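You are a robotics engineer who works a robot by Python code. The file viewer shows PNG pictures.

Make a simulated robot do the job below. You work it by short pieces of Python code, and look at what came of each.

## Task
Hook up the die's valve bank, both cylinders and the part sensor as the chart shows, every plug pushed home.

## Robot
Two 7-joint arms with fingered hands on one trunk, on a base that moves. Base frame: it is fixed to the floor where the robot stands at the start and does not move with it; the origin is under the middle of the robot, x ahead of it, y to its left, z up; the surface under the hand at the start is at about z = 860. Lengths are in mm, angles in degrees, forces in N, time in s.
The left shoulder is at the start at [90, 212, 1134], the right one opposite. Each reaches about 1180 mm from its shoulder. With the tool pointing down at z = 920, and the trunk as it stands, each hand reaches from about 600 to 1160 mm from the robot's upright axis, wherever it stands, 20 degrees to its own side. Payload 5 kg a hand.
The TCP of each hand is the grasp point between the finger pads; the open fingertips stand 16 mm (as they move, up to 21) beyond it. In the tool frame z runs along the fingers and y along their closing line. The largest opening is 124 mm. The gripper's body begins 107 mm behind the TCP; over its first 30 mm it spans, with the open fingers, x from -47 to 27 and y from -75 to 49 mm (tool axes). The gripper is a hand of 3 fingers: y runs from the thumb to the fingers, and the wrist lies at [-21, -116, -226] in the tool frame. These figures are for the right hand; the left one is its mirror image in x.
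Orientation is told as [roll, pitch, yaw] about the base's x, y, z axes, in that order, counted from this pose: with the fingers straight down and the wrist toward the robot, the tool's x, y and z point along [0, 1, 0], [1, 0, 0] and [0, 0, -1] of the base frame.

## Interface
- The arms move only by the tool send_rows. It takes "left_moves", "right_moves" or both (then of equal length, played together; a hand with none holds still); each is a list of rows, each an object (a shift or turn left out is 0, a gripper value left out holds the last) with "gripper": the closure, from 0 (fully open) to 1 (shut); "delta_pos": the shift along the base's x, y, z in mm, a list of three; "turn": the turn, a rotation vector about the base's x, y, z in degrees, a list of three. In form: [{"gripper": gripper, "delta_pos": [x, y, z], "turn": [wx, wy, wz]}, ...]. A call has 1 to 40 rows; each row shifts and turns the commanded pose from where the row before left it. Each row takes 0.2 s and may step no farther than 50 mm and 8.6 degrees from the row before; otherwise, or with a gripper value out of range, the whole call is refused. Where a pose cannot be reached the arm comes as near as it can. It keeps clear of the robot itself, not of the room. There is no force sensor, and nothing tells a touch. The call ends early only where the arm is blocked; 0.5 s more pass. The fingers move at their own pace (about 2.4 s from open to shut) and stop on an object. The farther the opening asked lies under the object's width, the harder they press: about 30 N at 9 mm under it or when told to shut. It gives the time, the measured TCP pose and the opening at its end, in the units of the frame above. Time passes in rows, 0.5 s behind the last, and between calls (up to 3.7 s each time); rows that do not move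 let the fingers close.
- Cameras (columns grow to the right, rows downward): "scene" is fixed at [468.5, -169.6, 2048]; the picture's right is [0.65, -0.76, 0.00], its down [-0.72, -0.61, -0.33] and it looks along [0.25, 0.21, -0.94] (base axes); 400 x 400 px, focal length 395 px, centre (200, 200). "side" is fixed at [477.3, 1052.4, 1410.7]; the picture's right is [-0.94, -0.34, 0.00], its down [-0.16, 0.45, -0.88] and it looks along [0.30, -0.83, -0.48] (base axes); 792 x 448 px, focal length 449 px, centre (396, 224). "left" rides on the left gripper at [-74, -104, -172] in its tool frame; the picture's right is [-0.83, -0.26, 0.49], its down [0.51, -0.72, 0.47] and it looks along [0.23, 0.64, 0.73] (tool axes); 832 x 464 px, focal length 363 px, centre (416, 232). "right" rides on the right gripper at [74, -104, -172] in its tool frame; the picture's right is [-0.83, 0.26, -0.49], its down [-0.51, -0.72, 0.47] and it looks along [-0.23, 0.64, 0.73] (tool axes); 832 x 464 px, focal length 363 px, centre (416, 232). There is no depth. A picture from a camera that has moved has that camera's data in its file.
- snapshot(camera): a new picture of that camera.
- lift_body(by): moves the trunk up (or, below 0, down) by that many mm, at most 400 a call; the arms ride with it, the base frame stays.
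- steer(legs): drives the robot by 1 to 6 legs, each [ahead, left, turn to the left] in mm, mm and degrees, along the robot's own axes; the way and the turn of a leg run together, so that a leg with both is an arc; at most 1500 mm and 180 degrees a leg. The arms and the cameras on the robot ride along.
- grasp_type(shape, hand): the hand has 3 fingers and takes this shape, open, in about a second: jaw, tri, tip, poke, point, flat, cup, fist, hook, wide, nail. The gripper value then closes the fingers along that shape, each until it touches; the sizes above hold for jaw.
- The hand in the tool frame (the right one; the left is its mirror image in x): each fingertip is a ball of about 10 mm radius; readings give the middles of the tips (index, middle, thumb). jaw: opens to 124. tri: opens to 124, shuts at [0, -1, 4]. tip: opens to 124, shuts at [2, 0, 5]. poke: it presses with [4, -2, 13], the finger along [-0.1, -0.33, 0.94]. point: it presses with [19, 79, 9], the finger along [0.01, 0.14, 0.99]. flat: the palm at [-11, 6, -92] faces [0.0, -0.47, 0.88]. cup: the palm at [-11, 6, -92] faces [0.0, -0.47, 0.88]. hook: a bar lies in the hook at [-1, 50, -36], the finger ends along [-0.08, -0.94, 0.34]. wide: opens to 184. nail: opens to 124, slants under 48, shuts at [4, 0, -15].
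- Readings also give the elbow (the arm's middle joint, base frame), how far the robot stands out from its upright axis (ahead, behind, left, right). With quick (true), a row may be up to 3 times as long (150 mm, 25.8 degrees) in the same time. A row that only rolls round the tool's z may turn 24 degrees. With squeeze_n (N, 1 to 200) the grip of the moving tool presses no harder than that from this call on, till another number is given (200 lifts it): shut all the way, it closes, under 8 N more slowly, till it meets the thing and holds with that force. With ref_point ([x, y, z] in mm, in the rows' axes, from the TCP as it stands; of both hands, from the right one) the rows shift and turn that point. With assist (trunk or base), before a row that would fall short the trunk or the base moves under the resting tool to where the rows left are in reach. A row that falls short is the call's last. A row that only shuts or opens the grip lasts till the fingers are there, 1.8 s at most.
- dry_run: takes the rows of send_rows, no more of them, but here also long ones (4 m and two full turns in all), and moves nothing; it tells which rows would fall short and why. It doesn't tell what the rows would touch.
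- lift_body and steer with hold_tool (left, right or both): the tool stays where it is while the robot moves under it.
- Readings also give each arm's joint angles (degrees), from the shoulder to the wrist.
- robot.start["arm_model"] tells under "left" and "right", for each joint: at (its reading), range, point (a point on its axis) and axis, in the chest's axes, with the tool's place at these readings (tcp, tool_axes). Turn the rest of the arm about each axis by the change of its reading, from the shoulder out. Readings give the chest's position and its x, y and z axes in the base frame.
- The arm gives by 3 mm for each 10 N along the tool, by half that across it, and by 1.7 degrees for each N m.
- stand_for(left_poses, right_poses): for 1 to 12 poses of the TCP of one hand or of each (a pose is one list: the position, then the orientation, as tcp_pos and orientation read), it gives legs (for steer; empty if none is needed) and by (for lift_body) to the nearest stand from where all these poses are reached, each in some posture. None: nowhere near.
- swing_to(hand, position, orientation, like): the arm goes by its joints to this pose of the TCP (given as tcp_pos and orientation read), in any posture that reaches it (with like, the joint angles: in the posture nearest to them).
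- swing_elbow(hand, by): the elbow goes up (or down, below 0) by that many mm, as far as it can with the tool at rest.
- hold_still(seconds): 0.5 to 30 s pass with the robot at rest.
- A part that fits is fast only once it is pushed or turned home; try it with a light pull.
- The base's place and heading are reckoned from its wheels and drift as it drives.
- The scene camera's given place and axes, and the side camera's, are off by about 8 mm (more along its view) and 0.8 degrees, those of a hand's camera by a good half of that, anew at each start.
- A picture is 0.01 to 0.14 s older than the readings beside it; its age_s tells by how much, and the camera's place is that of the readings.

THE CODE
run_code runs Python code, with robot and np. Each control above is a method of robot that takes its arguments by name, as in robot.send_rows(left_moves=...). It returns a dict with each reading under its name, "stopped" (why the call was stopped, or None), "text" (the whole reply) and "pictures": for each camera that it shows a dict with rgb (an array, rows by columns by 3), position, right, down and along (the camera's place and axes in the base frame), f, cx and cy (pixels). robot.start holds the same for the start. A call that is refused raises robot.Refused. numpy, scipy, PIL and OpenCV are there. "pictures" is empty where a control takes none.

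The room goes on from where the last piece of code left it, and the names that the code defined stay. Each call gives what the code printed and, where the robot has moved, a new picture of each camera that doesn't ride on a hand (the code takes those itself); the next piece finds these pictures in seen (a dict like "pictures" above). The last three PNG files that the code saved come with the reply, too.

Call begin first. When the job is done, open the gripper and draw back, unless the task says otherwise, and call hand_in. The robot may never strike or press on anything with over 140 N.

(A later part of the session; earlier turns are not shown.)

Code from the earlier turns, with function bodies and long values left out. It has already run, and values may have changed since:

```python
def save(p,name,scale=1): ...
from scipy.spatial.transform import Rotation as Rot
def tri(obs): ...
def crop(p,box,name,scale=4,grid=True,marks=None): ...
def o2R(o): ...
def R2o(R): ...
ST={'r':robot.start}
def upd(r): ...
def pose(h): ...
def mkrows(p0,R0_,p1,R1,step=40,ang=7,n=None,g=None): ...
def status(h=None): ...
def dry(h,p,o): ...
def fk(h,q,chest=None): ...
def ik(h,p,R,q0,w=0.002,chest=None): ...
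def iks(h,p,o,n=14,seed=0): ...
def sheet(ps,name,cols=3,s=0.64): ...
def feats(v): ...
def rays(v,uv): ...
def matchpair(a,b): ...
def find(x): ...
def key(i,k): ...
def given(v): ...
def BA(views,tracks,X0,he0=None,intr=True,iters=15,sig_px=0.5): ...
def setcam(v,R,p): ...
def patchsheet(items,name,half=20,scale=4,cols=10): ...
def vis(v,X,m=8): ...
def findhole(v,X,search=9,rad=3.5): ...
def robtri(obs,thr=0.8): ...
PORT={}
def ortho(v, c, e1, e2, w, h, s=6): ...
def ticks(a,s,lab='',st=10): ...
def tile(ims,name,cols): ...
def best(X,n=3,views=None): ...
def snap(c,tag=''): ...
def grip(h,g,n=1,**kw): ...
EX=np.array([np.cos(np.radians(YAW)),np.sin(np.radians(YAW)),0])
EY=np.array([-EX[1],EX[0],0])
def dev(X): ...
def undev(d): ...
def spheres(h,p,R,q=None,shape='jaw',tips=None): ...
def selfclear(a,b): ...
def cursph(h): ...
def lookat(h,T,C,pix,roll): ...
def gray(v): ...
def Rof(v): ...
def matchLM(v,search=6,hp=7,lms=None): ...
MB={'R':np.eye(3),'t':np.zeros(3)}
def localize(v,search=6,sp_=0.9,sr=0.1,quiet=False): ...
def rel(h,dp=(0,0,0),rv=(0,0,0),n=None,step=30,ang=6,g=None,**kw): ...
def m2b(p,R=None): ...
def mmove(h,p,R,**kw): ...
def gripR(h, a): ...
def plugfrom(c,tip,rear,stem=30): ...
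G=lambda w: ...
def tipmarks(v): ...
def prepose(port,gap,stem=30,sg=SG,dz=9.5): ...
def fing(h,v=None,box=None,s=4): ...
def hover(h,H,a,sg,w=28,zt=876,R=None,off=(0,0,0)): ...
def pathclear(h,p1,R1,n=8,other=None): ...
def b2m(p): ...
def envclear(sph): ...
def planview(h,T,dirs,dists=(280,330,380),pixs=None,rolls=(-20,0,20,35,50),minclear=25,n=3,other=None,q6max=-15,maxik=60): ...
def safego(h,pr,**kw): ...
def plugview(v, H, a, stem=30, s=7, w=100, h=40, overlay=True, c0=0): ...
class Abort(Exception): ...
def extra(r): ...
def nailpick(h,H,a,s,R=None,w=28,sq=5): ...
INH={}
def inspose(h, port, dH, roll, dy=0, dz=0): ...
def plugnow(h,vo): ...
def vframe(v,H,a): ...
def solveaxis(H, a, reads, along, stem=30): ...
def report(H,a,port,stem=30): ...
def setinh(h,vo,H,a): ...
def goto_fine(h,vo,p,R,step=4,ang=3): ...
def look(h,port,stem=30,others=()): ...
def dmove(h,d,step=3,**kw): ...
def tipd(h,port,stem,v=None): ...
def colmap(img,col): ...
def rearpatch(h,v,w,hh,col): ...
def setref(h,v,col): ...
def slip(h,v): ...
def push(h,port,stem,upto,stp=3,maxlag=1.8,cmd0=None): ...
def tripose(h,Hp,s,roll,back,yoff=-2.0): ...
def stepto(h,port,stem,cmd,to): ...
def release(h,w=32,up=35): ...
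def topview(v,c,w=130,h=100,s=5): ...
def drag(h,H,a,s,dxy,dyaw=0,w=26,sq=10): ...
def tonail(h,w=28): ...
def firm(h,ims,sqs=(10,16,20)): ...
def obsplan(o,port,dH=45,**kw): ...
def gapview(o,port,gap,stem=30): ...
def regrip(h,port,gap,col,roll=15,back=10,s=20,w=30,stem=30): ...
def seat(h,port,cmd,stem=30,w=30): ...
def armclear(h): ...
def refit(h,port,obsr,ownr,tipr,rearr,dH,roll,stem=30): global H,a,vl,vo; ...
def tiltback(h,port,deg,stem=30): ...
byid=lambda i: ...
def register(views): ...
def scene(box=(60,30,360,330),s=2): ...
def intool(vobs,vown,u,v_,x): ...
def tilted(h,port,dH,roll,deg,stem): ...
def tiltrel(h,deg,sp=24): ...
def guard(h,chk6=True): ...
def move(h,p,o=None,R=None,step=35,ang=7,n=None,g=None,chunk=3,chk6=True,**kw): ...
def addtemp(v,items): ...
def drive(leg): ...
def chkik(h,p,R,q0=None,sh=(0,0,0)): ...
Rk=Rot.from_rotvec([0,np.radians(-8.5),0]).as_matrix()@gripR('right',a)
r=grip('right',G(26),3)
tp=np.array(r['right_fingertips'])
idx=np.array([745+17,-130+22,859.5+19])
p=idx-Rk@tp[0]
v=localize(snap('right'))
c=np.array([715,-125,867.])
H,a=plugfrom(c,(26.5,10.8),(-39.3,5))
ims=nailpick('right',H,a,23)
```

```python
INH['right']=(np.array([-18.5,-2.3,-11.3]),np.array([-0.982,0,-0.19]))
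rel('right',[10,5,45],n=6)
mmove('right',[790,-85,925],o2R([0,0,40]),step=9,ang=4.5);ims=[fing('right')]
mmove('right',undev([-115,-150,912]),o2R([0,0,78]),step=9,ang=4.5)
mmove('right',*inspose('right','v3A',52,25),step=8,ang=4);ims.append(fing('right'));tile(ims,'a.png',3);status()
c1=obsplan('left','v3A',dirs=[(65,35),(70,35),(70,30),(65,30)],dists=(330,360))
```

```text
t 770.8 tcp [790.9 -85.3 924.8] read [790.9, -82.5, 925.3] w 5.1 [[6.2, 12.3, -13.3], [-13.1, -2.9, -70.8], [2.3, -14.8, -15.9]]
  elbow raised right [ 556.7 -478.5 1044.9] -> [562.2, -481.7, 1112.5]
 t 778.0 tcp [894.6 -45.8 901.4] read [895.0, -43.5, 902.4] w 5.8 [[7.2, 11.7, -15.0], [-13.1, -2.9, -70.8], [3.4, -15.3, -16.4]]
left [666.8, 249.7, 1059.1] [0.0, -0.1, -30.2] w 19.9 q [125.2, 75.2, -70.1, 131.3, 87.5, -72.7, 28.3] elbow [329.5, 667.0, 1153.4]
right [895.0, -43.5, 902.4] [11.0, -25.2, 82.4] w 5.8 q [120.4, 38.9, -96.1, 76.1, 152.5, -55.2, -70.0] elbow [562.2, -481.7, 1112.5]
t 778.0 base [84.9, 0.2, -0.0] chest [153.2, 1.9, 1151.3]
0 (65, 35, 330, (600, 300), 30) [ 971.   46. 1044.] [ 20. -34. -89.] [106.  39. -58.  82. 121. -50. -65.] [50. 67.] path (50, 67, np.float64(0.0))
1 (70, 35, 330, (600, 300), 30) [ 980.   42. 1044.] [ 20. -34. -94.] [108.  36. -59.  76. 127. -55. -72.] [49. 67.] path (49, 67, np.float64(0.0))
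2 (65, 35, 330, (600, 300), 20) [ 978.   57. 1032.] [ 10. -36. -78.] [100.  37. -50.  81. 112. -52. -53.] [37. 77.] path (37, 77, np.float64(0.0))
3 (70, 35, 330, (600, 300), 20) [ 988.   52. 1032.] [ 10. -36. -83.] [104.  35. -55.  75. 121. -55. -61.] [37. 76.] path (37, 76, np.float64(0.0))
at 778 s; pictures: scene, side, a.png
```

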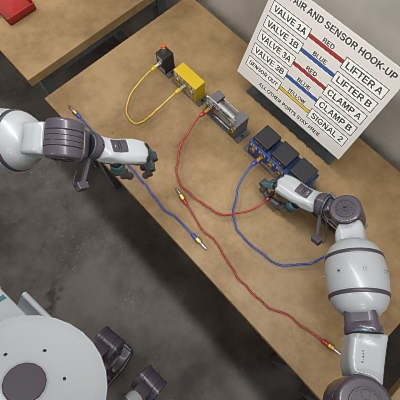

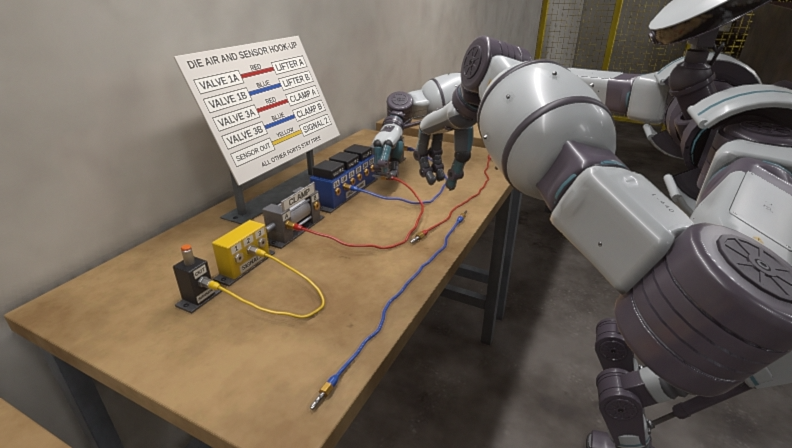

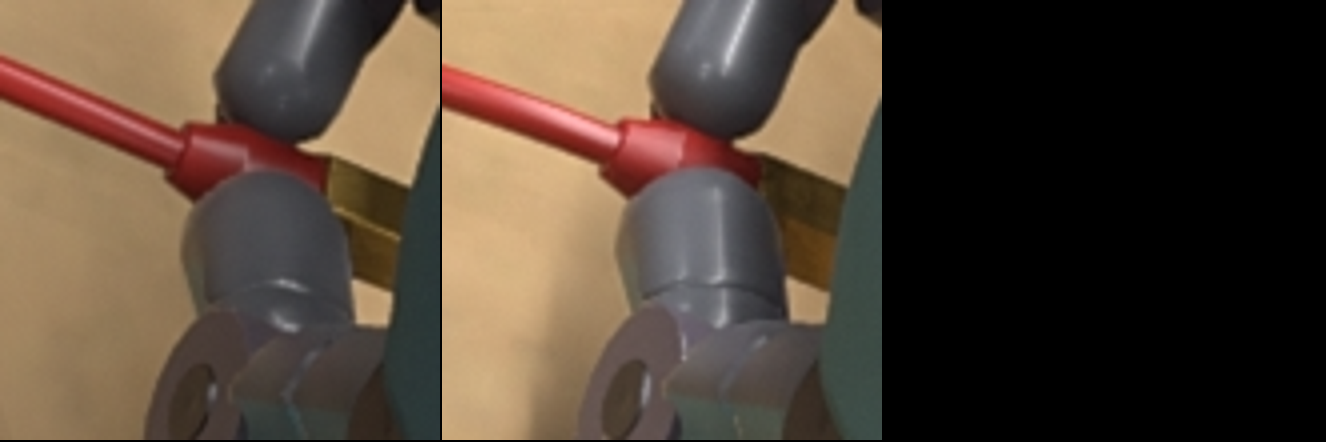

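```python
upd(robot.swing_elbow(hand='right',by=-30))
move('left',[850,150,1080],[10,-15,-65]);safego('left',c1[0]);status()
vl,vo,H,a=look('right','v3A');crop(vl,(416,120,832,464),'b.png',2,False)
```

```text
elbow raised left [ 550.   483.7 1021.1] -> [546.4, 510.5, 1117.5]
left [971.7, 44.9, 1043.3] [19.9, -34.4, -89.2] w 19.9 q [119.5, 42.5, -80.3, 81.7, 141.6, -40.5, -75.8] elbow [546.4, 510.5, 1117.5]
right [894.5, -42.7, 900.7] [11.0, -25.1, 82.4] w 5.8 q [115.5, 39.2, -87.0, 76.3, 144.4, -57.5, -65.0] elbow [560.8, -484.9, 1080.7]
t 784.9 base [84.9, 0.2, -0.0] chest [153.6, 2.1, 1145.9]
loc 402 left n 66 med 0.31 corr [0.09, 0.1, -0.0, 0.72, 0.73, -0.62]
loc 403 right n 64 med 0.18 corr [-0.02, -0.01, 0.04, 0.47, 0.17, -0.2]
tip rel. port (d,left,up) [-21.69, 0.84, -2.27] yaw -0.1 pitch-up -0.0
w 5.8
at 785 s; pictures: scene, side, a.png, b.png
```

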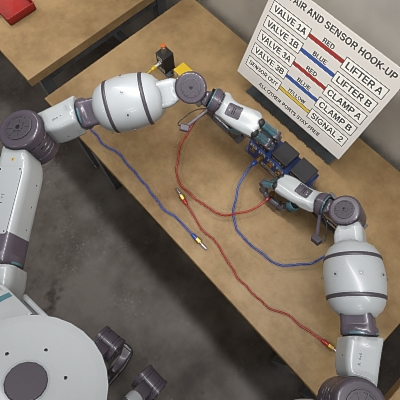

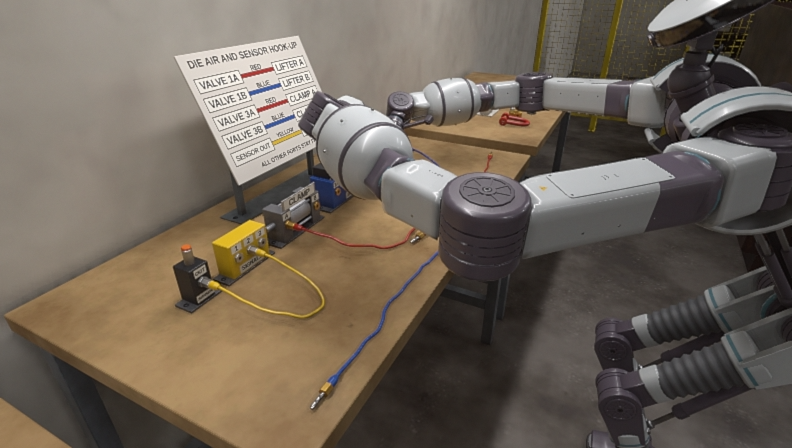

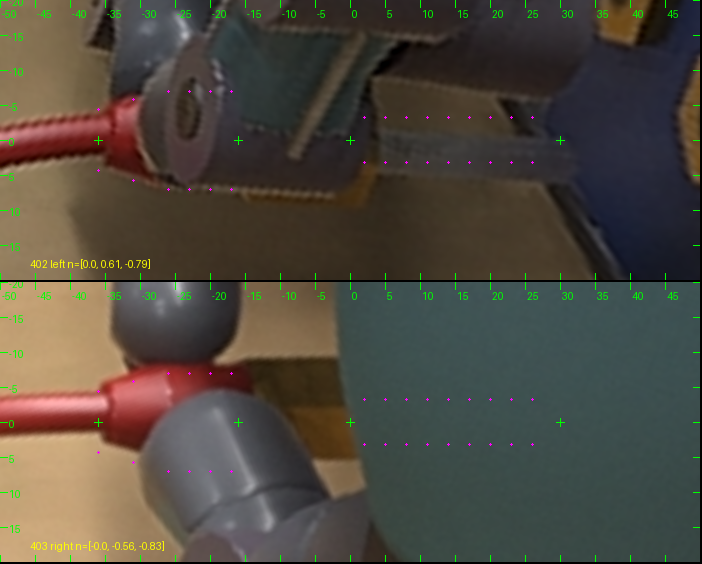

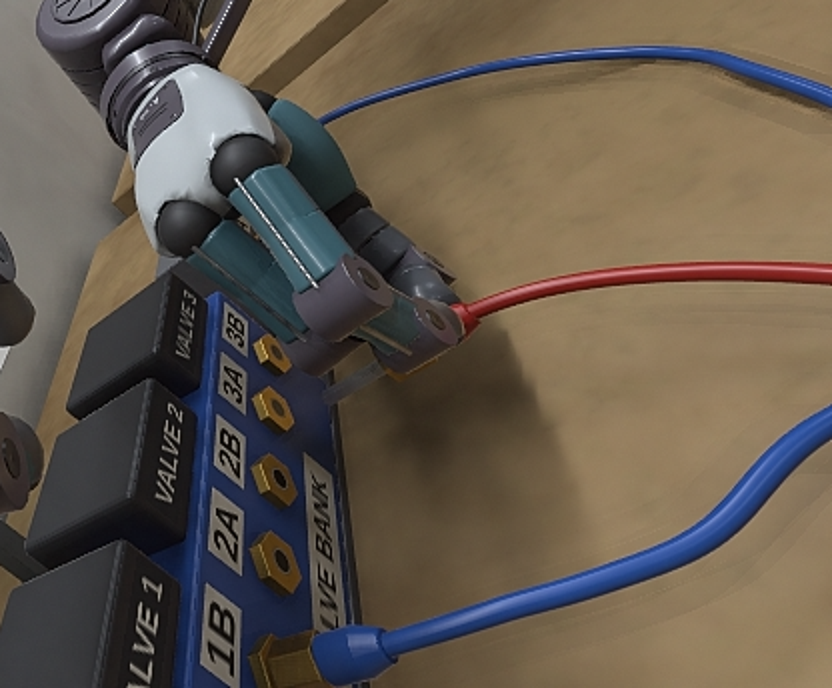

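```python
refit('right','v3A',[(6,1.5),(22,2.3),(-35,-0.5)],[(-35.3,-1.3),(-2,-1.95)],(32,2.8),(-35.3,-1.3),37,25);status('right')
```

```text
along [0.6 0.8]
tip rel. port (d,left,up) [-21.23, 5.4, -2.21] yaw 3.3 pitch-up -1.0
in hand [-19.13, 0.45, -10.73] [-0.988, 0.047, -0.15]
loc 404 left n 61 med 0.34 corr [0.07, 0.09, 0.02, 0.68, 0.81, -0.55]
loc 405 right n 58 med 0.16 corr [-0.1, 0.08, -0.04, 0.31, 0.56, -0.77]
tip rel. port (d,left,up) [-6.72, -0.01, -0.24] yaw 0.2 pitch-up -0.2
w 5.8
right [909.2, -47.9, 902.9] [9.9, -24.6, 79.9] w 5.8 q [114.3, 39.4, -83.9, 76.4, 140.1, -56.2, -61.5] elbow [558.3, -486.3, 1070.5]
t 786.0 base [84.9, 0.2, -0.0] chest [155.4, 1.5, 1143.0]
at 786 s; pictures: scene, side, a.png
```

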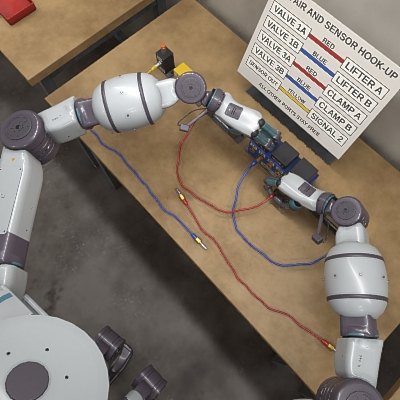

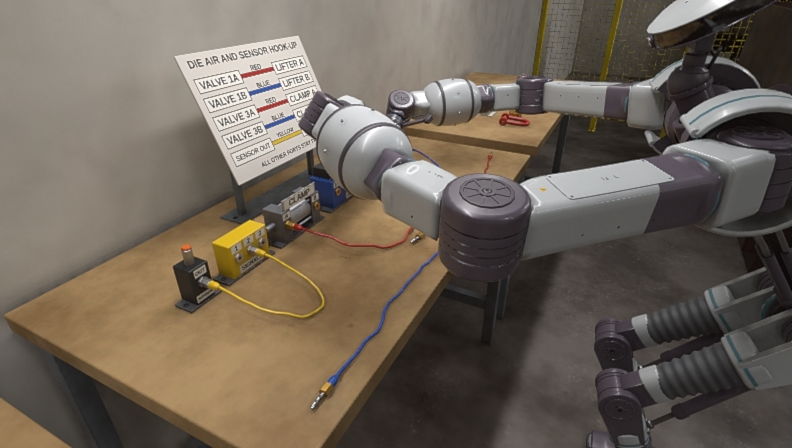

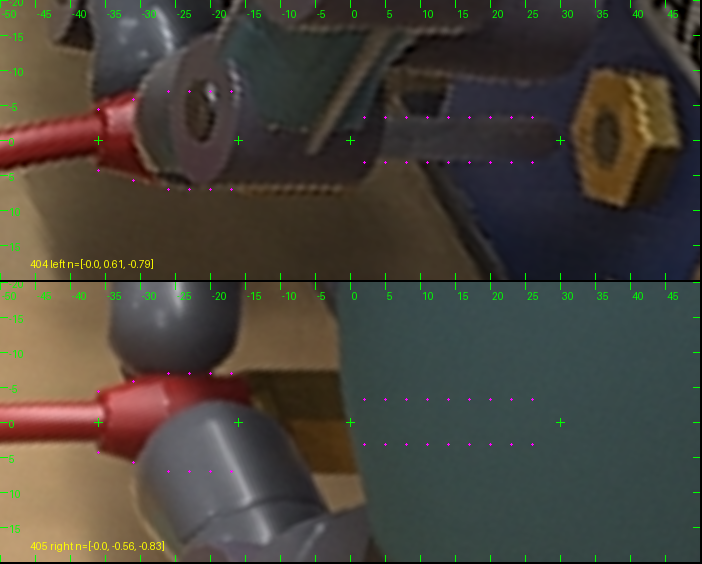

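```python
setref('right',vo,'red')
dmove('right',[4,0,0.2]);cmd=push('right','v3A',30,20,stp=2.5,maxlag=3.8)
vl,vo,H,a=look('right','v3A')
```

```text
cmd 0.1 hand [-0.7, 0.1, 0.7] slip [0.0, 0.0] plug -0.7 w 5.8
cmd 2.6 hand [2.4, -0.3, 0.7] slip [0.0, 0.0] plug 2.4 w 5.8
cmd 5.1 hand [5.2, -0.4, 0.2] slip [0.0, 0.0] plug 5.2 w 5.8
cmd 7.6 hand [7.1, -0.5, 0.2] slip [0.0, 0.1] plug 7.1 w 5.8
cmd 10.1 hand [9.3, -0.6, 0.3] slip [0.0, 0.0] plug 9.3 w 5.8
cmd 12.6 hand [10.8, -0.0, 0.1] slip [-0.1, 0.0] plug 10.7 w 5.8
cmd 15.1 hand [12.3, -0.1, 0.5] slip [-0.2, -0.1] plug 12.0 w 5.7
cmd 17.6 hand [15.1, 0.2, 0.6] slip [-0.2, 0.0] plug 14.9 w 5.7
cmd 20.0 hand [17.8, 0.1, 0.2] slip [-0.2, 0.0] plug 17.6 w 5.7
loc 416 left n 48 med 0.37 corr [0.07, 0.01, -0.02, 1.36, -0.1, -0.15]
loc 417 right n 72 med 0.18 corr [-0.0, 0.02, -0.09, 1.03, 0.68, -0.74]
tip rel. port (d,left,up) [17.81, 0.13, 0.17] yaw 0.3 pitch-up -0.1
w 5.7
at 793 s; pictures: scene, side, a.png
```

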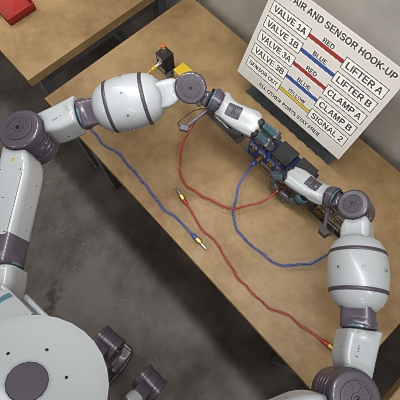

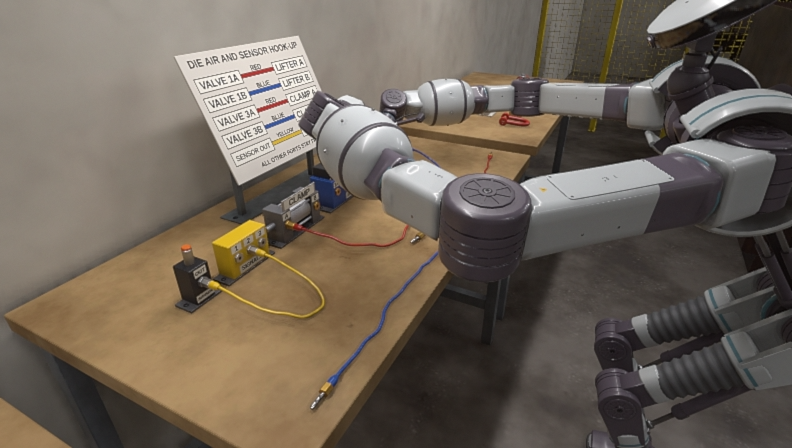

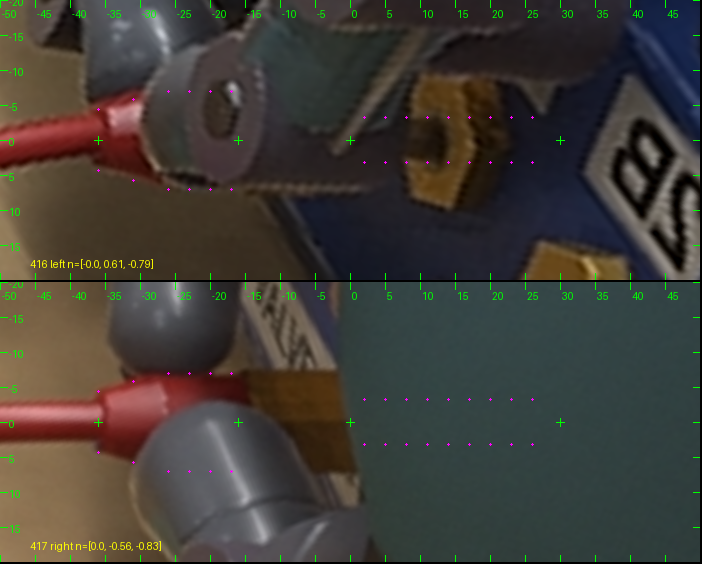

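```python
import inspect
status()
names=[n for n,v in globals().items() if callable(v) and getattr(v,'__module__',None) in ('__main__',None,'builtins') and hasattr(v,'__code__')]
print(names)
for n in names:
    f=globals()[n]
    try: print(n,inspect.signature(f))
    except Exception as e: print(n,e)
```

```text
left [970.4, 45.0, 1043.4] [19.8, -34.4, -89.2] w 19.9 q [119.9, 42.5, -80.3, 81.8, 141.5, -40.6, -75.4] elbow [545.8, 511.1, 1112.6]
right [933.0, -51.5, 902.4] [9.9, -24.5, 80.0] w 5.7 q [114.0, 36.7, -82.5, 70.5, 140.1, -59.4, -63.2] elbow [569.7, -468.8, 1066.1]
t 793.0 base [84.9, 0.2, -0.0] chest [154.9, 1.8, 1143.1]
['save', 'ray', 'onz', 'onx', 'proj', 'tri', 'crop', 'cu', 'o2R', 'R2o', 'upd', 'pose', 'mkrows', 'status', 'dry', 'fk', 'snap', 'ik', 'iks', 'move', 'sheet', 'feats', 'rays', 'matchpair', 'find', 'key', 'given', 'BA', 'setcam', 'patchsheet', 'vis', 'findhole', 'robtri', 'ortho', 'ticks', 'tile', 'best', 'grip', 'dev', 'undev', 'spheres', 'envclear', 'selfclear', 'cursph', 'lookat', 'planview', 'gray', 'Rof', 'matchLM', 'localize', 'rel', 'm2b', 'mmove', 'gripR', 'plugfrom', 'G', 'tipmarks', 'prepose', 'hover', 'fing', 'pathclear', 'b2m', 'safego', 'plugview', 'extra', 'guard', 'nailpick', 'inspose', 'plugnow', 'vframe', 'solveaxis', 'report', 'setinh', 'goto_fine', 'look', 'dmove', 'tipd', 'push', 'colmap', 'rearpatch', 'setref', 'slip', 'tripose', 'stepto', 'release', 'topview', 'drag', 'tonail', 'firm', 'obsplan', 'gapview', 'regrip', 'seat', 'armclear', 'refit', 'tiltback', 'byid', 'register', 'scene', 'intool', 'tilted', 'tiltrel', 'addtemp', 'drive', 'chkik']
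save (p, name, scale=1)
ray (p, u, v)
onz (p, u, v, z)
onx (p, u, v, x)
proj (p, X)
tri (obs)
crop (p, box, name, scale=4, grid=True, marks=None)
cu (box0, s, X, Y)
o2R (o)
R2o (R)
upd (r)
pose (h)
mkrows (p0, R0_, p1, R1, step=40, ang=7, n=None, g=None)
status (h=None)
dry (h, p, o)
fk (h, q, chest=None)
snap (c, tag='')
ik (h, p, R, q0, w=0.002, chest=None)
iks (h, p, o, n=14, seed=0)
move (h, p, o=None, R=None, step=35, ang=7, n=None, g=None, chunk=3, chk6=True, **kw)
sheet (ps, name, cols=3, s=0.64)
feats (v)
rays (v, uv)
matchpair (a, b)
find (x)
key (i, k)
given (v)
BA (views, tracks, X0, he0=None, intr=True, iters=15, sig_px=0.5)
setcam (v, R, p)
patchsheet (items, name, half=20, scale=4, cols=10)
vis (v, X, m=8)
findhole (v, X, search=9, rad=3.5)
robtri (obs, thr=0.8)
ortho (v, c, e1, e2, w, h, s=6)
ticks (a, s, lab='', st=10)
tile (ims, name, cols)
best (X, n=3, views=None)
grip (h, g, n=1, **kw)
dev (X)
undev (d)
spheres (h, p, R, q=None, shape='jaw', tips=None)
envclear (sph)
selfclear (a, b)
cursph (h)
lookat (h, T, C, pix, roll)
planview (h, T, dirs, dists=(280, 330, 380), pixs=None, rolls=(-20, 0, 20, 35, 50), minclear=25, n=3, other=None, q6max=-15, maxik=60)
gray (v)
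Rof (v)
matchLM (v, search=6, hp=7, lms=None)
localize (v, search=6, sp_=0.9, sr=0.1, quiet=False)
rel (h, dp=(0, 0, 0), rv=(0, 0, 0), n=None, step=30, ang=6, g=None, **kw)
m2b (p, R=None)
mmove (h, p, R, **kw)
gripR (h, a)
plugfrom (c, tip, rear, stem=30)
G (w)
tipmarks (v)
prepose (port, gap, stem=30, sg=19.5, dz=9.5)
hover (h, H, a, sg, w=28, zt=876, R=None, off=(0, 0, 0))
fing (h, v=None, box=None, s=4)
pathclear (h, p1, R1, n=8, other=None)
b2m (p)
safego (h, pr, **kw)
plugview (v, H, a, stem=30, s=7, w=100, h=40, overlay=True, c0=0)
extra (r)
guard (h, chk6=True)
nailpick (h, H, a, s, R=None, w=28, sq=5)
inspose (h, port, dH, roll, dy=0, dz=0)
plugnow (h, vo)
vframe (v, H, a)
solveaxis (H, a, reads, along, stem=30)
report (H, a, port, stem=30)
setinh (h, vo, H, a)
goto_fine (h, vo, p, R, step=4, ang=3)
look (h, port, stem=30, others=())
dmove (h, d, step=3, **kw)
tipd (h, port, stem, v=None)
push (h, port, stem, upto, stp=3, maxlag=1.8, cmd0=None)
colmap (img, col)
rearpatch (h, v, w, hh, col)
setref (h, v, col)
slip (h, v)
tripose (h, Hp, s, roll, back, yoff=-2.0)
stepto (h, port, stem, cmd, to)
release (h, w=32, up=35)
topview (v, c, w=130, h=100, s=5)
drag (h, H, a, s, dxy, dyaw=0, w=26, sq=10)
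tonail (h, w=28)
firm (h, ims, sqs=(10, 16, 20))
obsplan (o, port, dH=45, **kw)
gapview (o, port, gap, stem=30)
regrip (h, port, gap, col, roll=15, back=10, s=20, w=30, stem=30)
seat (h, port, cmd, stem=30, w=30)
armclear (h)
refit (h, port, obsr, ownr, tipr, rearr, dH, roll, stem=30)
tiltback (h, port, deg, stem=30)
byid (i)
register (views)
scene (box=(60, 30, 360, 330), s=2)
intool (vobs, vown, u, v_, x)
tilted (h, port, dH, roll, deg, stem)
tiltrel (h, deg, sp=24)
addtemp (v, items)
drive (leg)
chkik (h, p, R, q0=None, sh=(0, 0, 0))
at 793 s; pictures: none, as the robot has not moved
```

```python
dmove('right',[-2.2,0,0]); grip('right',G(30),2); dmove('right',[-6,0,0]); Rr=pose('right')[1]; rel('right',-Rr[:,2]*40-EX*12,n=4)
status()
gapview('left','v3A',12.4)
```

```text
left [971.1, 45.1, 1043.3] [19.8, -34.4, -89.1] w 19.9 q [119.9, 42.5, -80.3, 81.8, 141.5, -40.6, -75.4] elbow [545.8, 511.1, 1112.6]
right [917.2, -67.7, 940.2] [9.9, -24.5, 79.9] w 30.7 q [116.3, 40.0, -82.3, 74.8, 140.1, -59.7, -60.2] elbow [558.9, -490.2, 1088.1]
t 797.2 base [84.9, 0.2, -0.0] chest [155.2, 1.5, 1142.8]
loc 418 left n 63 med 0.36 corr [0.08, 0.02, -0.07, 1.16, -0.21, -0.04]
at 797 s; pictures: scene, side
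```

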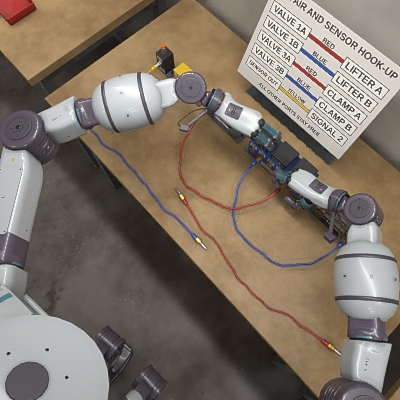

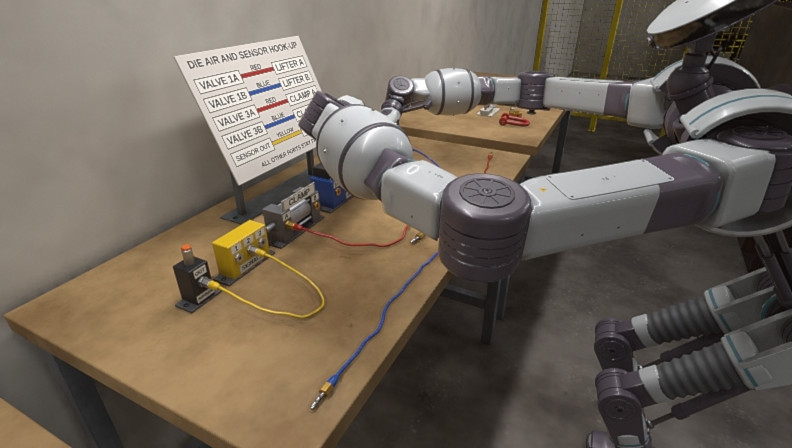

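```python
rel('left',EY*45+np.array([0,0,5]),n=3)
im=gapview('left','v3A',12.4);tile([im],'a.png',1)
status()
```

```text
loc 419 left n 78 med 0.3 corr [0.07, 0.07, -0.03, 0.76, 1.19, -0.7]
left [976.7, 89.4, 1048.7] [19.9, -34.4, -89.2] w 19.9 q [116.9, 44.4, -75.3, 79.6, 140.2, -45.8, -76.5] elbow [533.4, 527.6, 1099.7]
right [918.5, -66.8, 939.9] [10.0, -24.5, 79.9] w 30.7 q [115.9, 39.8, -82.3, 74.5, 140.2, -59.7, -60.5] elbow [555.9, -490.7, 1084.8]
t 798.8 base [84.9, 0.2, -0.0] chest [154.4, 2.0, 1145.8]
at 799 s; pictures: scene, side, a.png
```

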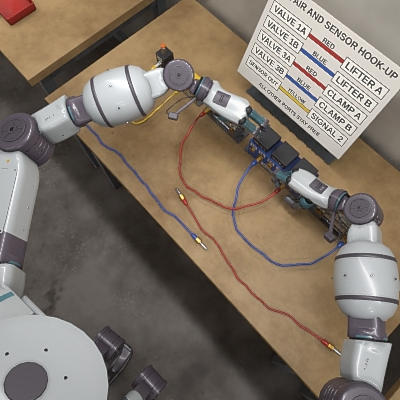

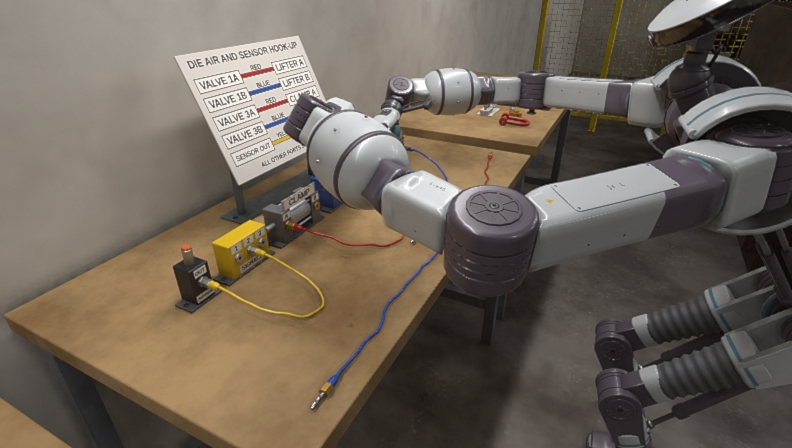

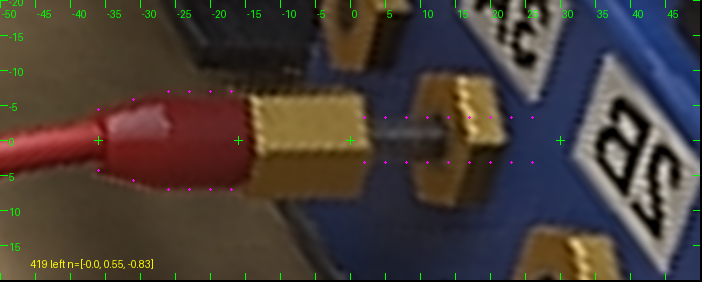

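```python
ims=regrip('right','v3A',12.2,'red')
ims.append(gapview('left','v3A',12.2))
tile(ims,'a.png',1);status()
```

```text
loc 423 right n 36 med 0.23 corr [-0.05, 0.02, -0.01, -0.2, 0.51, -1.02]
tip rel. port (d,left,up) [18.61, 0.27, 1.18] yaw 0.1 pitch-up 0.3
loc 424 right n 32 med 0.19 corr [-0.05, 0.01, -0.03, -0.32, 0.6, -1.02]
tip rel. port (d,left,up) [18.43, 0.61, 1.7] yaw 0.2 pitch-up 0.4
5.7 [[12.1, 10.1, 4.8], [-10.6, 12.2, 5.4], [-0.6, -17.9, 3.8]]
loc 425 left n 65 med 0.31 corr [0.14, -0.0, 0.05, 0.45, 0.99, -0.58]
left [976.7, 89.4, 1048.9] [19.7, -34.5, -89.2] w 19.9 q [117.7, 44.5, -76.1, 79.6, 140.9, -45.6, -76.7] elbow [537.2, 526.0, 1101.9]
right [934.1, -53.8, 915.3] [-10.4, -15.2, 83.0] w 5.7 q [121.2, 41.9, -89.7, 85.9, 121.5, -43.9, -56.0] elbow [551.0, -502.7, 1113.5]
t 809.1 base [84.9, 0.2, -0.0] chest [153.6, 2.6, 1143.9]
at 809 s; pictures: scene, side, a.png
```

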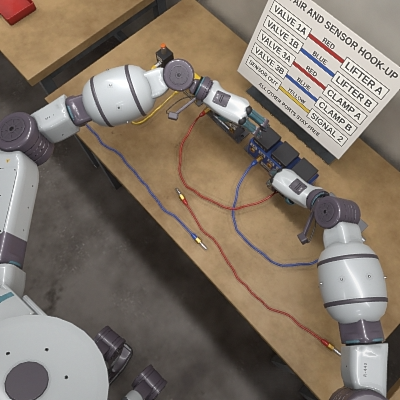

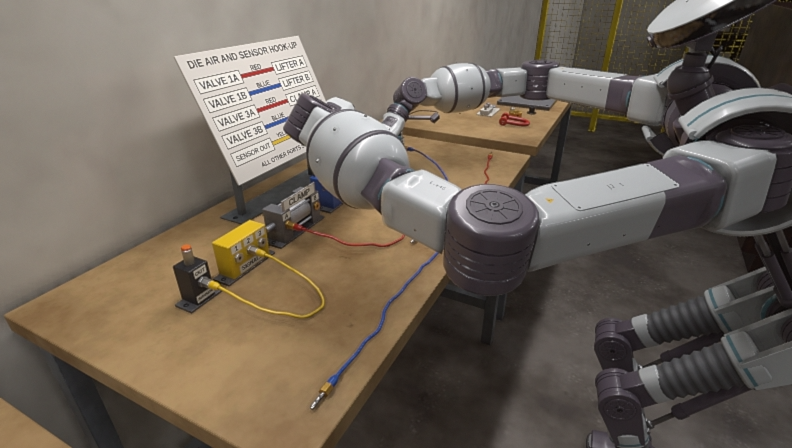

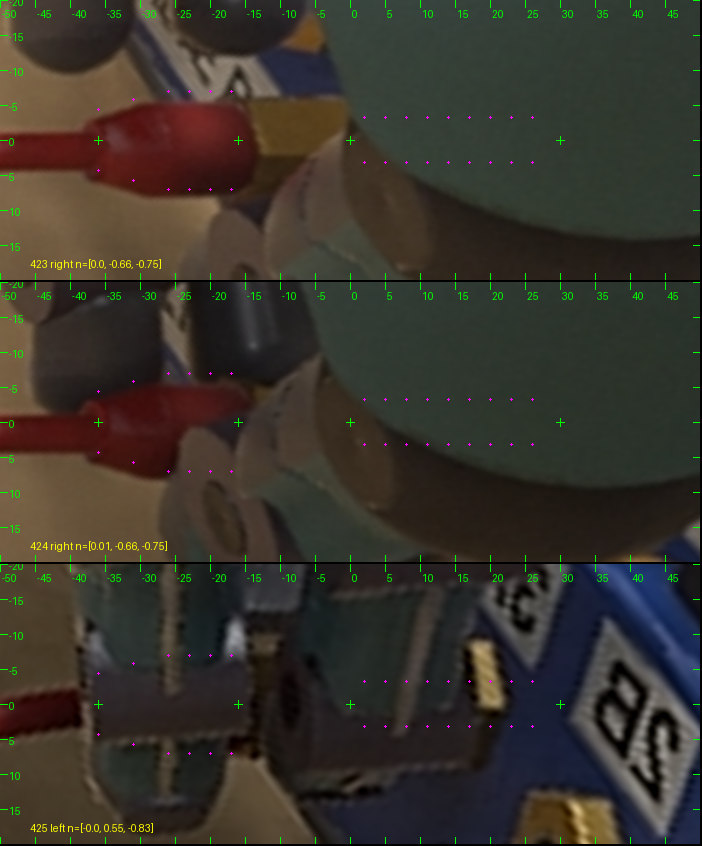

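```python
cmd=push('right','v3A',30,37.5,stp=2,maxlag=8)
tile([gapview('left','v3A',0)],'a.png',1)
```

```text
cmd 20.4 hand [19.0, 0.8, 1.5] slip [-0.5, 0.2] plug 18.5 w 5.5
cmd 22.4 hand [19.6, 0.9, 1.7] slip [-0.9, 0.1] plug 18.7 w 5.5
cmd 24.4 hand [21.1, 1.0, 1.6] slip [-1.0, 0.0] plug 20.1 w 5.4
cmd 26.4 hand [22.1, 0.9, 2.0] slip [-2.0, -0.2] plug 20.1 w 5.4
cmd 28.4 hand [24.8, 0.9, 1.9] slip [-1.9, -0.2] plug 22.9 w 4.9
cmd 30.4 hand [26.0, 0.6, 2.1] slip [-2.0, -0.6] plug 24.0 w 5.5
cmd 32.4 hand [27.6, 0.8, 1.9] slip [-2.0, -0.6] plug 25.6 w 5.5
cmd 34.4 hand [30.2, 0.7, 1.7] slip [-2.1, -0.6] plug 28.1 w 5.5
cmd 36.4 hand [31.6, 0.5, 1.9] slip [-2.0, -0.8] plug 29.6 w 5.5
cmd 37.5 hand [32.4, 0.7, 1.8] slip [-2.0, -0.8] plug 30.4 w 5.5
loc 437 left n 65 med 0.27 corr [0.1, -0.0, -0.05, 0.68, 0.5, 0.09]
at 816 s; pictures: scene, side, a.png
```

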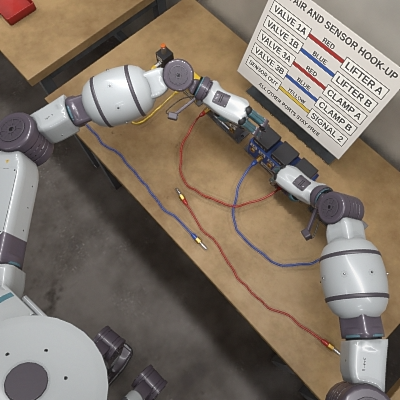

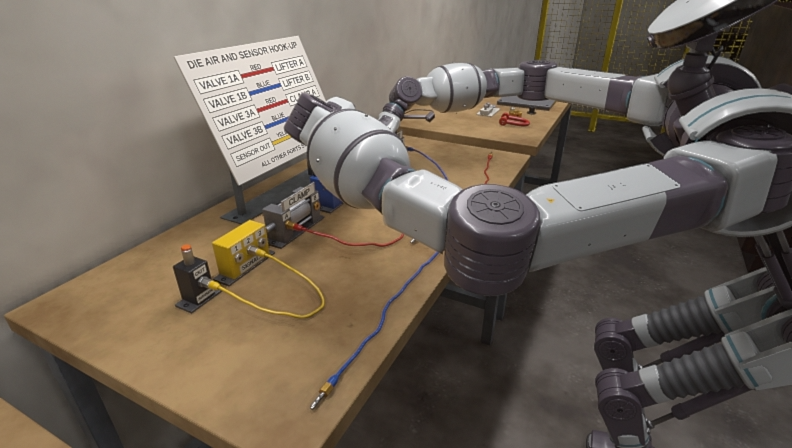

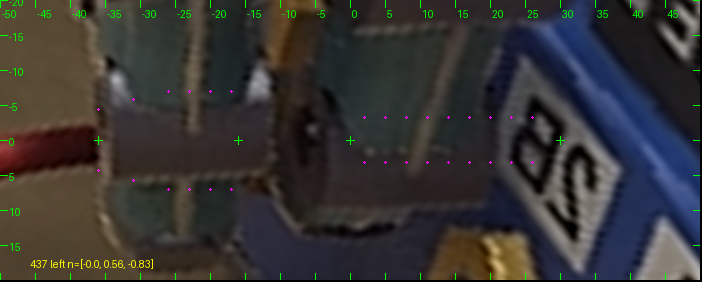

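```python
cmd=stepto('right','v3A',30,cmd,39)
for to in (29,37.5,32.3): cmd=stepto('right','v3A',30,cmd,to)
release('right',30,38)
tile([gapview('left','v3A',0),gapview('left','v1B',0)],'a.png',1);status()
```

```text
cmd 39.0 hand [32.6, 0.6, 1.9] slip [-2.4, -0.6] plug 30.3 w 5.1
cmd 29.0 hand [31.1, -0.3, 1.6] slip [-0.9, -0.5] plug 30.2 w 5.0
cmd 37.5 hand [32.1, 0.5, 1.9] slip [-1.9, -0.8] plug 30.3 w 5.1
cmd 32.3 hand [31.4, 0.2, 2.0] slip [-1.1, -0.8] plug 30.3 w 5.1
loc 442 left n 66 med 0.29 corr [0.07, -0.01, 0.02, -0.53, 0.32, 0.0]
loc 443 left n 65 med 0.33 corr [0.07, -0.01, 0.01, -0.52, 0.33, -0.0]
left [977.4, 89.6, 1048.0] [19.8, -34.4, -89.2] w 19.9 q [117.3, 44.5, -76.1, 79.5, 141.0, -45.6, -77.1] elbow [534.0, 523.5, 1103.5]
right [934.8, -63.5, 951.0] [-10.4, -15.2, 82.5] w 31.2 q [123.3, 42.6, -89.4, 85.9, 122.3, -45.8, -54.8] elbow [548.2, -507.4, 1134.1]
t 824.0 base [84.9, 0.2, -0.0] chest [152.7, 2.2, 1147.2]
at 824 s; pictures: scene, side, a.png
```

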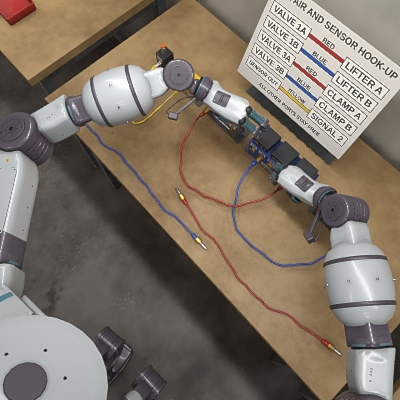

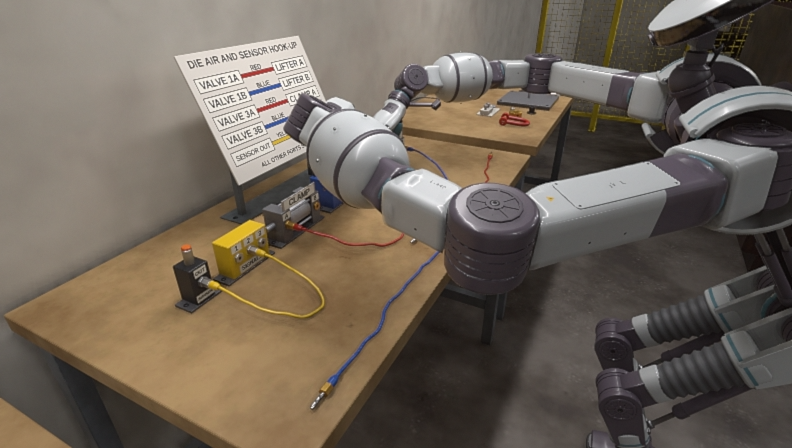

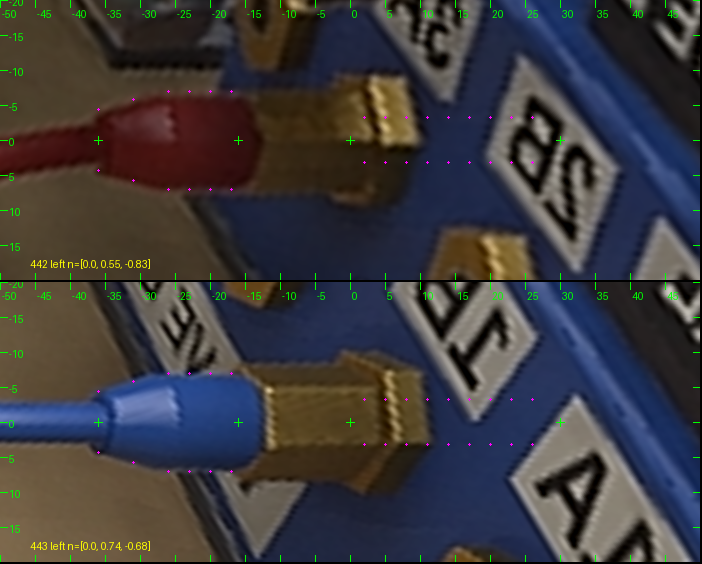

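```python
move('right',[860,-250,1020],[-5,-10,80])
print(pathclear('left',np.array([760,170,1000.]),o2R([0,0,-100])))
chkik('left',np.array([735,165,886.]),gripR('left',[0.35,0.9,0]))
print(R2o(gripR('left',[0.35,0.9,0])),R2o(gripR('left',EX)),R2o(gripR('right',EX)))
chkik('left',np.array([760,170,1000.]),o2R([0,0,-40]))
status()
```

```text
(58, 266, np.float64(0.0), array([132.,  54., -91., 101., 126., -73., -56.]))
left [736. 167. 885.] [103.  60. -70. 129.  57. -72.  47.] 0.0 elbow [ 424.  614. 1054.]
[  0.    0.  -21.3] [  0.    0.  -97.4] [ 0.   0.  82.6]
left [761. 172. 999.] [126.  61. -81. 120.  84. -64.  21.] 0.0 elbow [ 431.  618. 1152.]
left [977.6, 90.8, 1047.9] [19.8, -34.4, -89.2] w 19.9 q [116.9, 44.4, -75.5, 79.5, 140.4, -45.8, -76.7] elbow [537.3, 523.2, 1101.8]
right [860.2, -249.2, 1018.7] [-4.8, -10.2, 80.2] w 31.2 q [128.9, 59.3, -87.3, 90.8, 127.3, -63.3, -55.9] elbow [440.5, -604.4, 1163.6]
t 826.9 base [85.0, 0.2, -0.0] chest [154.8, 3.2, 1148.9]
at 827 s; pictures: scene, side
```

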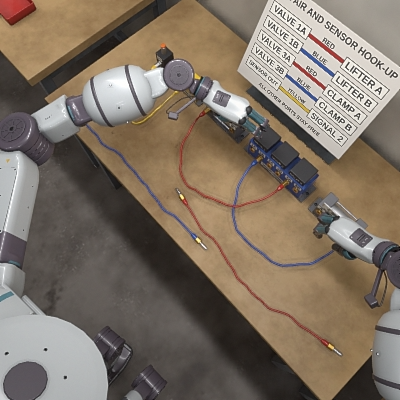

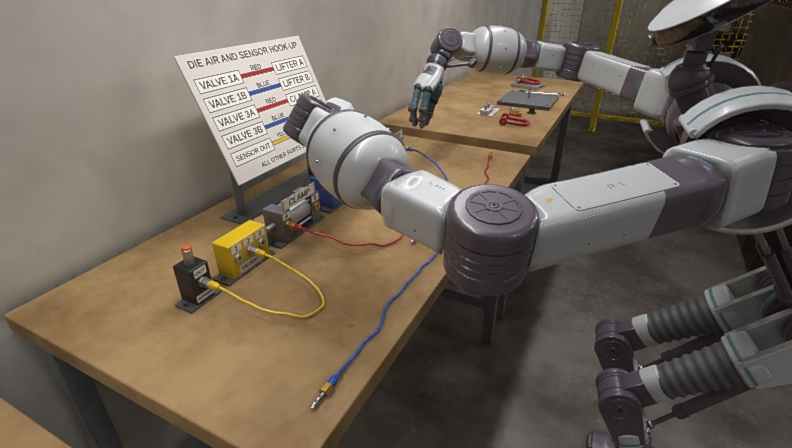

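```python
move('left',[860,150,1030],[10,-15,-70])
move('left',[745,165,985],[0,0,-30],g=G(60))
status('left')
v=localize(snap('left'))
c=np.array([735,150,867.]);tile([topview(v,c,260,200,4)],'a.png',1);save(v,'b.png')
```

```text
left [744.6, 164.1, 984.4] [0.0, -0.1, -30.3] w 58.3 q [148.7, 60.6, -109.4, 124.8, 78.9, -54.7, 39.5] elbow [415.8, 613.7, 1237.7]
t 833.0 base [84.9, 0.2, -0.0] chest [154.5, 1.9, 1147.3]
loc 444 left n 230 med 0.09 corr [-0.03, 0.09, 0.08, 0.26, 0.17, -0.27]
at 833 s; pictures: scene, side, a.png, b.png
```

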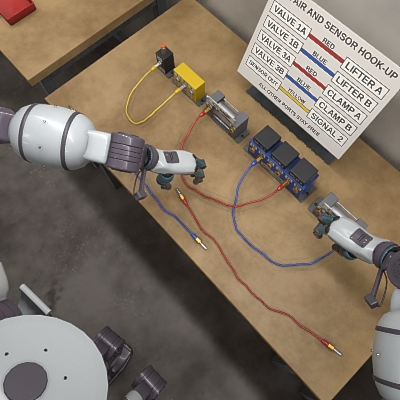

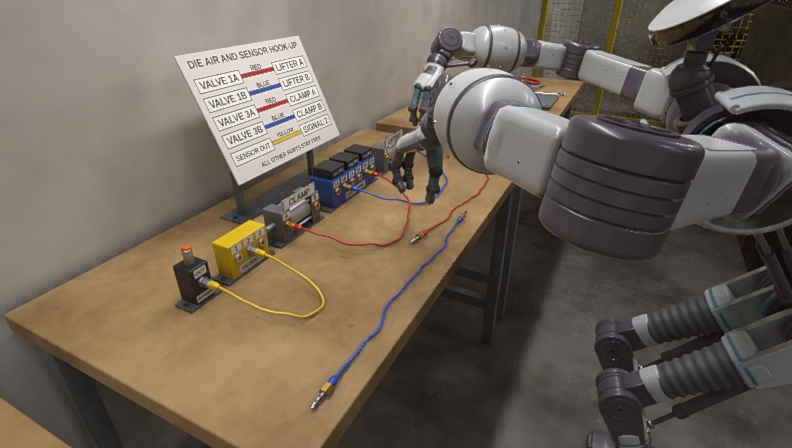

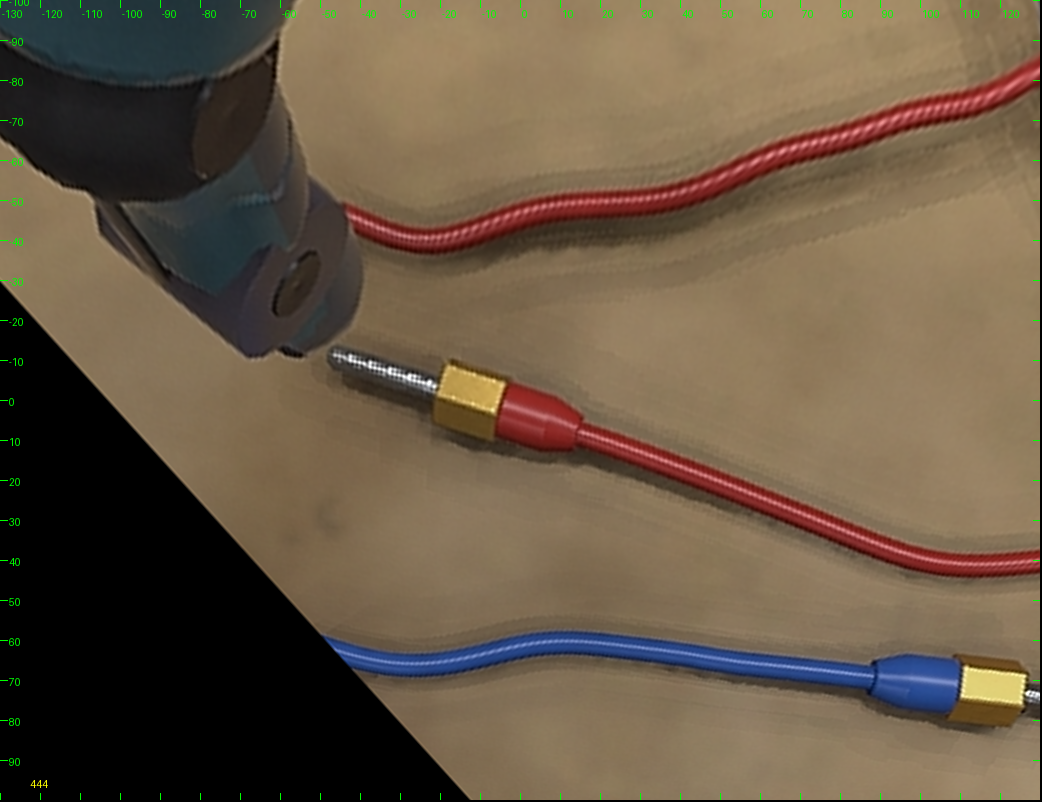

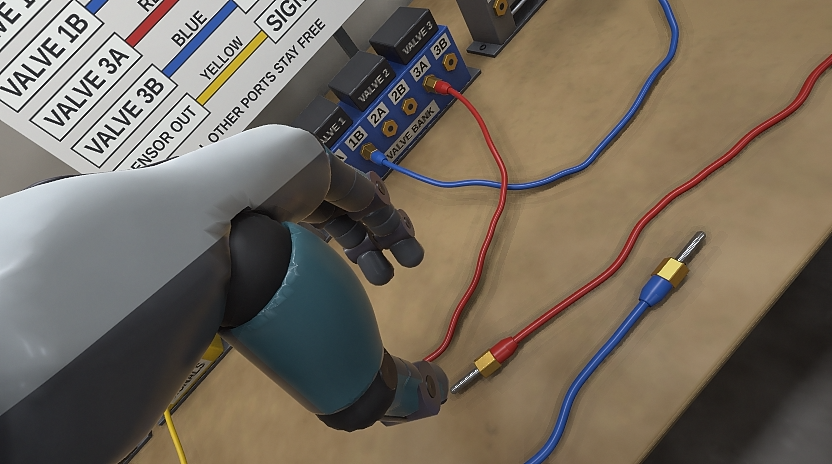

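```python
H,a=plugfrom(c,(-48,-11.5),(15,8))
INH['left']=(np.array([18.5,-2.3,-11.3]),np.array([0.982,0,-0.19]))
q0=[117,44,-76,80,140,-45,-76]
for roll in (25,30,35,40):
  for sh in (0,70,135):
    p,R=inspose('left','v1A',12,roll)
    print(roll,sh,end=' ');q=chkik('left',p,R,q0,(sh,0,0))
  pb,Rb=m2b(p,R);s=spheres('left',pb,Rb,None,'nail',tips=[[0,0,-15]])
  print([round(envclear([x])) for x in s[:7]],[dev(b2m(x[0])).round().tolist() for x in s[:4]])
print(dev(PORT['cB']),dev(PORT['cA']),dev(PORT['v1A']),dev(PORT['v3B']),dev(PORT['lA']),dev(PORT['lB']))
```

```text
len 65.9 H [737.6 169.4 867. ] dir 72.8
25 0 left [952.  87. 903.] [115.  26. -82.  46. 144. -87. -80.] 0.0 elbow [ 613.  389. 1074.]
25 70 left [952.  87. 903.] [114.  36. -83.  67. 145. -77. -75.] 0.0 elbow [ 643.  468. 1072.]
25 135 left [952.  87. 903.] [113.  44. -84.  82. 145. -70. -71.] 0.0 elbow [ 672.  518. 1074.]
[22, 61, 53, 3, -12, -7, -12] [[31.0, 192.0, 1052.0], [-72.0, 166.0, 1025.0], [-34.0, 181.0, 1042.0], [10.0, 128.0, 1023.0]]
30 0 left [952.  86. 903.] [113.  26. -79.  44. 147. -88. -82.] 0.0 elbow [ 612.  388. 1061.]
30 70 left [952.  86. 903.] [112.  36. -81.  66. 148. -78. -77.] 0.0 elbow [ 639.  469. 1056.]
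30 135 left [952.  86. 903.] [111.  44. -82.  81. 148. -71. -74.] 0.0 elbow [ 667.  520. 1058.]
[5, 53, 39, -8, -19, -9, -12] [[31.0, 204.0, 1035.0], [-72.0, 176.0, 1010.0], [-34.0, 191.0, 1026.0], [10.0, 137.0, 1012.0]]
35 0 left [952.  86. 904.] [111.  25. -77.  42. 149. -89. -84.] 0.0 elbow [ 610.  385. 1048.]
35 70 left [952.  86. 904.] [109.  36. -78.  65. 151. -79. -80.] 0.0 elbow [ 636.  469. 1041.]
35 135 left [952.  86. 904.] [108.  44. -79.  80. 151. -71. -77.] 0.0 elbow [ 663.  521. 1041.]
[-14, 46, 25, -20, -26, -12, -12] [[31.0, 214.0, 1016.0], [-72.0, 184.0, 995.0], [-34.0, 201.0, 1008.0], [10.0, 146.0, 1000.0]]
40 0 left [952.  85. 904.] [109.  24. -74.  40. 152. -91. -85.] 0.0 elbow [ 609.  380. 1035.]
40 70 left [952.  85. 904.] [107.  36. -76.  64. 154. -80. -82.] 0.0 elbow [ 633.  467. 1025.]
40 135 left [952.  85. 904.] [105.  44. -77.  79. 155. -72. -80.] 0.0 elbow [ 658.  520. 1025.]
[-33, 43, 13, -34, -33, -15, -12] [[31.0, 222.0, 997.0], [-72.0, 191.0, 978.0], [-34.0, 209.0, 991.0], [10.0, 153.0, 986.0]]
[ -0.1  93.9 909.5] [  0.1 201.9 909.3] [  0.    0.  909.4] [   0.3 -184.   909.3] [   0.4 -278.   909.2] [   0.5 -386.   909.3]
at 833 s; pictures: none, as the robot has not moved
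```

```python
tonail('left')
Rg=gripR('left',a);Pg=H-a*23;Pg[2]=930
mmove('left',Pg+[0,0,15],Rg)
v=localize(snap('left'));c=np.array([735,160,867.]);i0=topview(v,c,120,110,6)
tile([i0],'a.png',1);status('left')
```

```text
loc 445 left n 141 med 0.14 corr [-0.03, 0.04, 0.03, 0.32, 0.27, -0.09]
left [732.8, 150.5, 942.5] [-0.2, 0.5, -17.1] w 27.1 q [147.6, 57.5, -111.9, 129.3, 66.4, -60.3, 62.7] elbow [439.1, 597.6, 1235.5]
t 837.9 base [84.9, 0.2, -0.0] chest [155.3, 1.6, 1143.3]
at 838 s; pictures: scene, side, a.png
```

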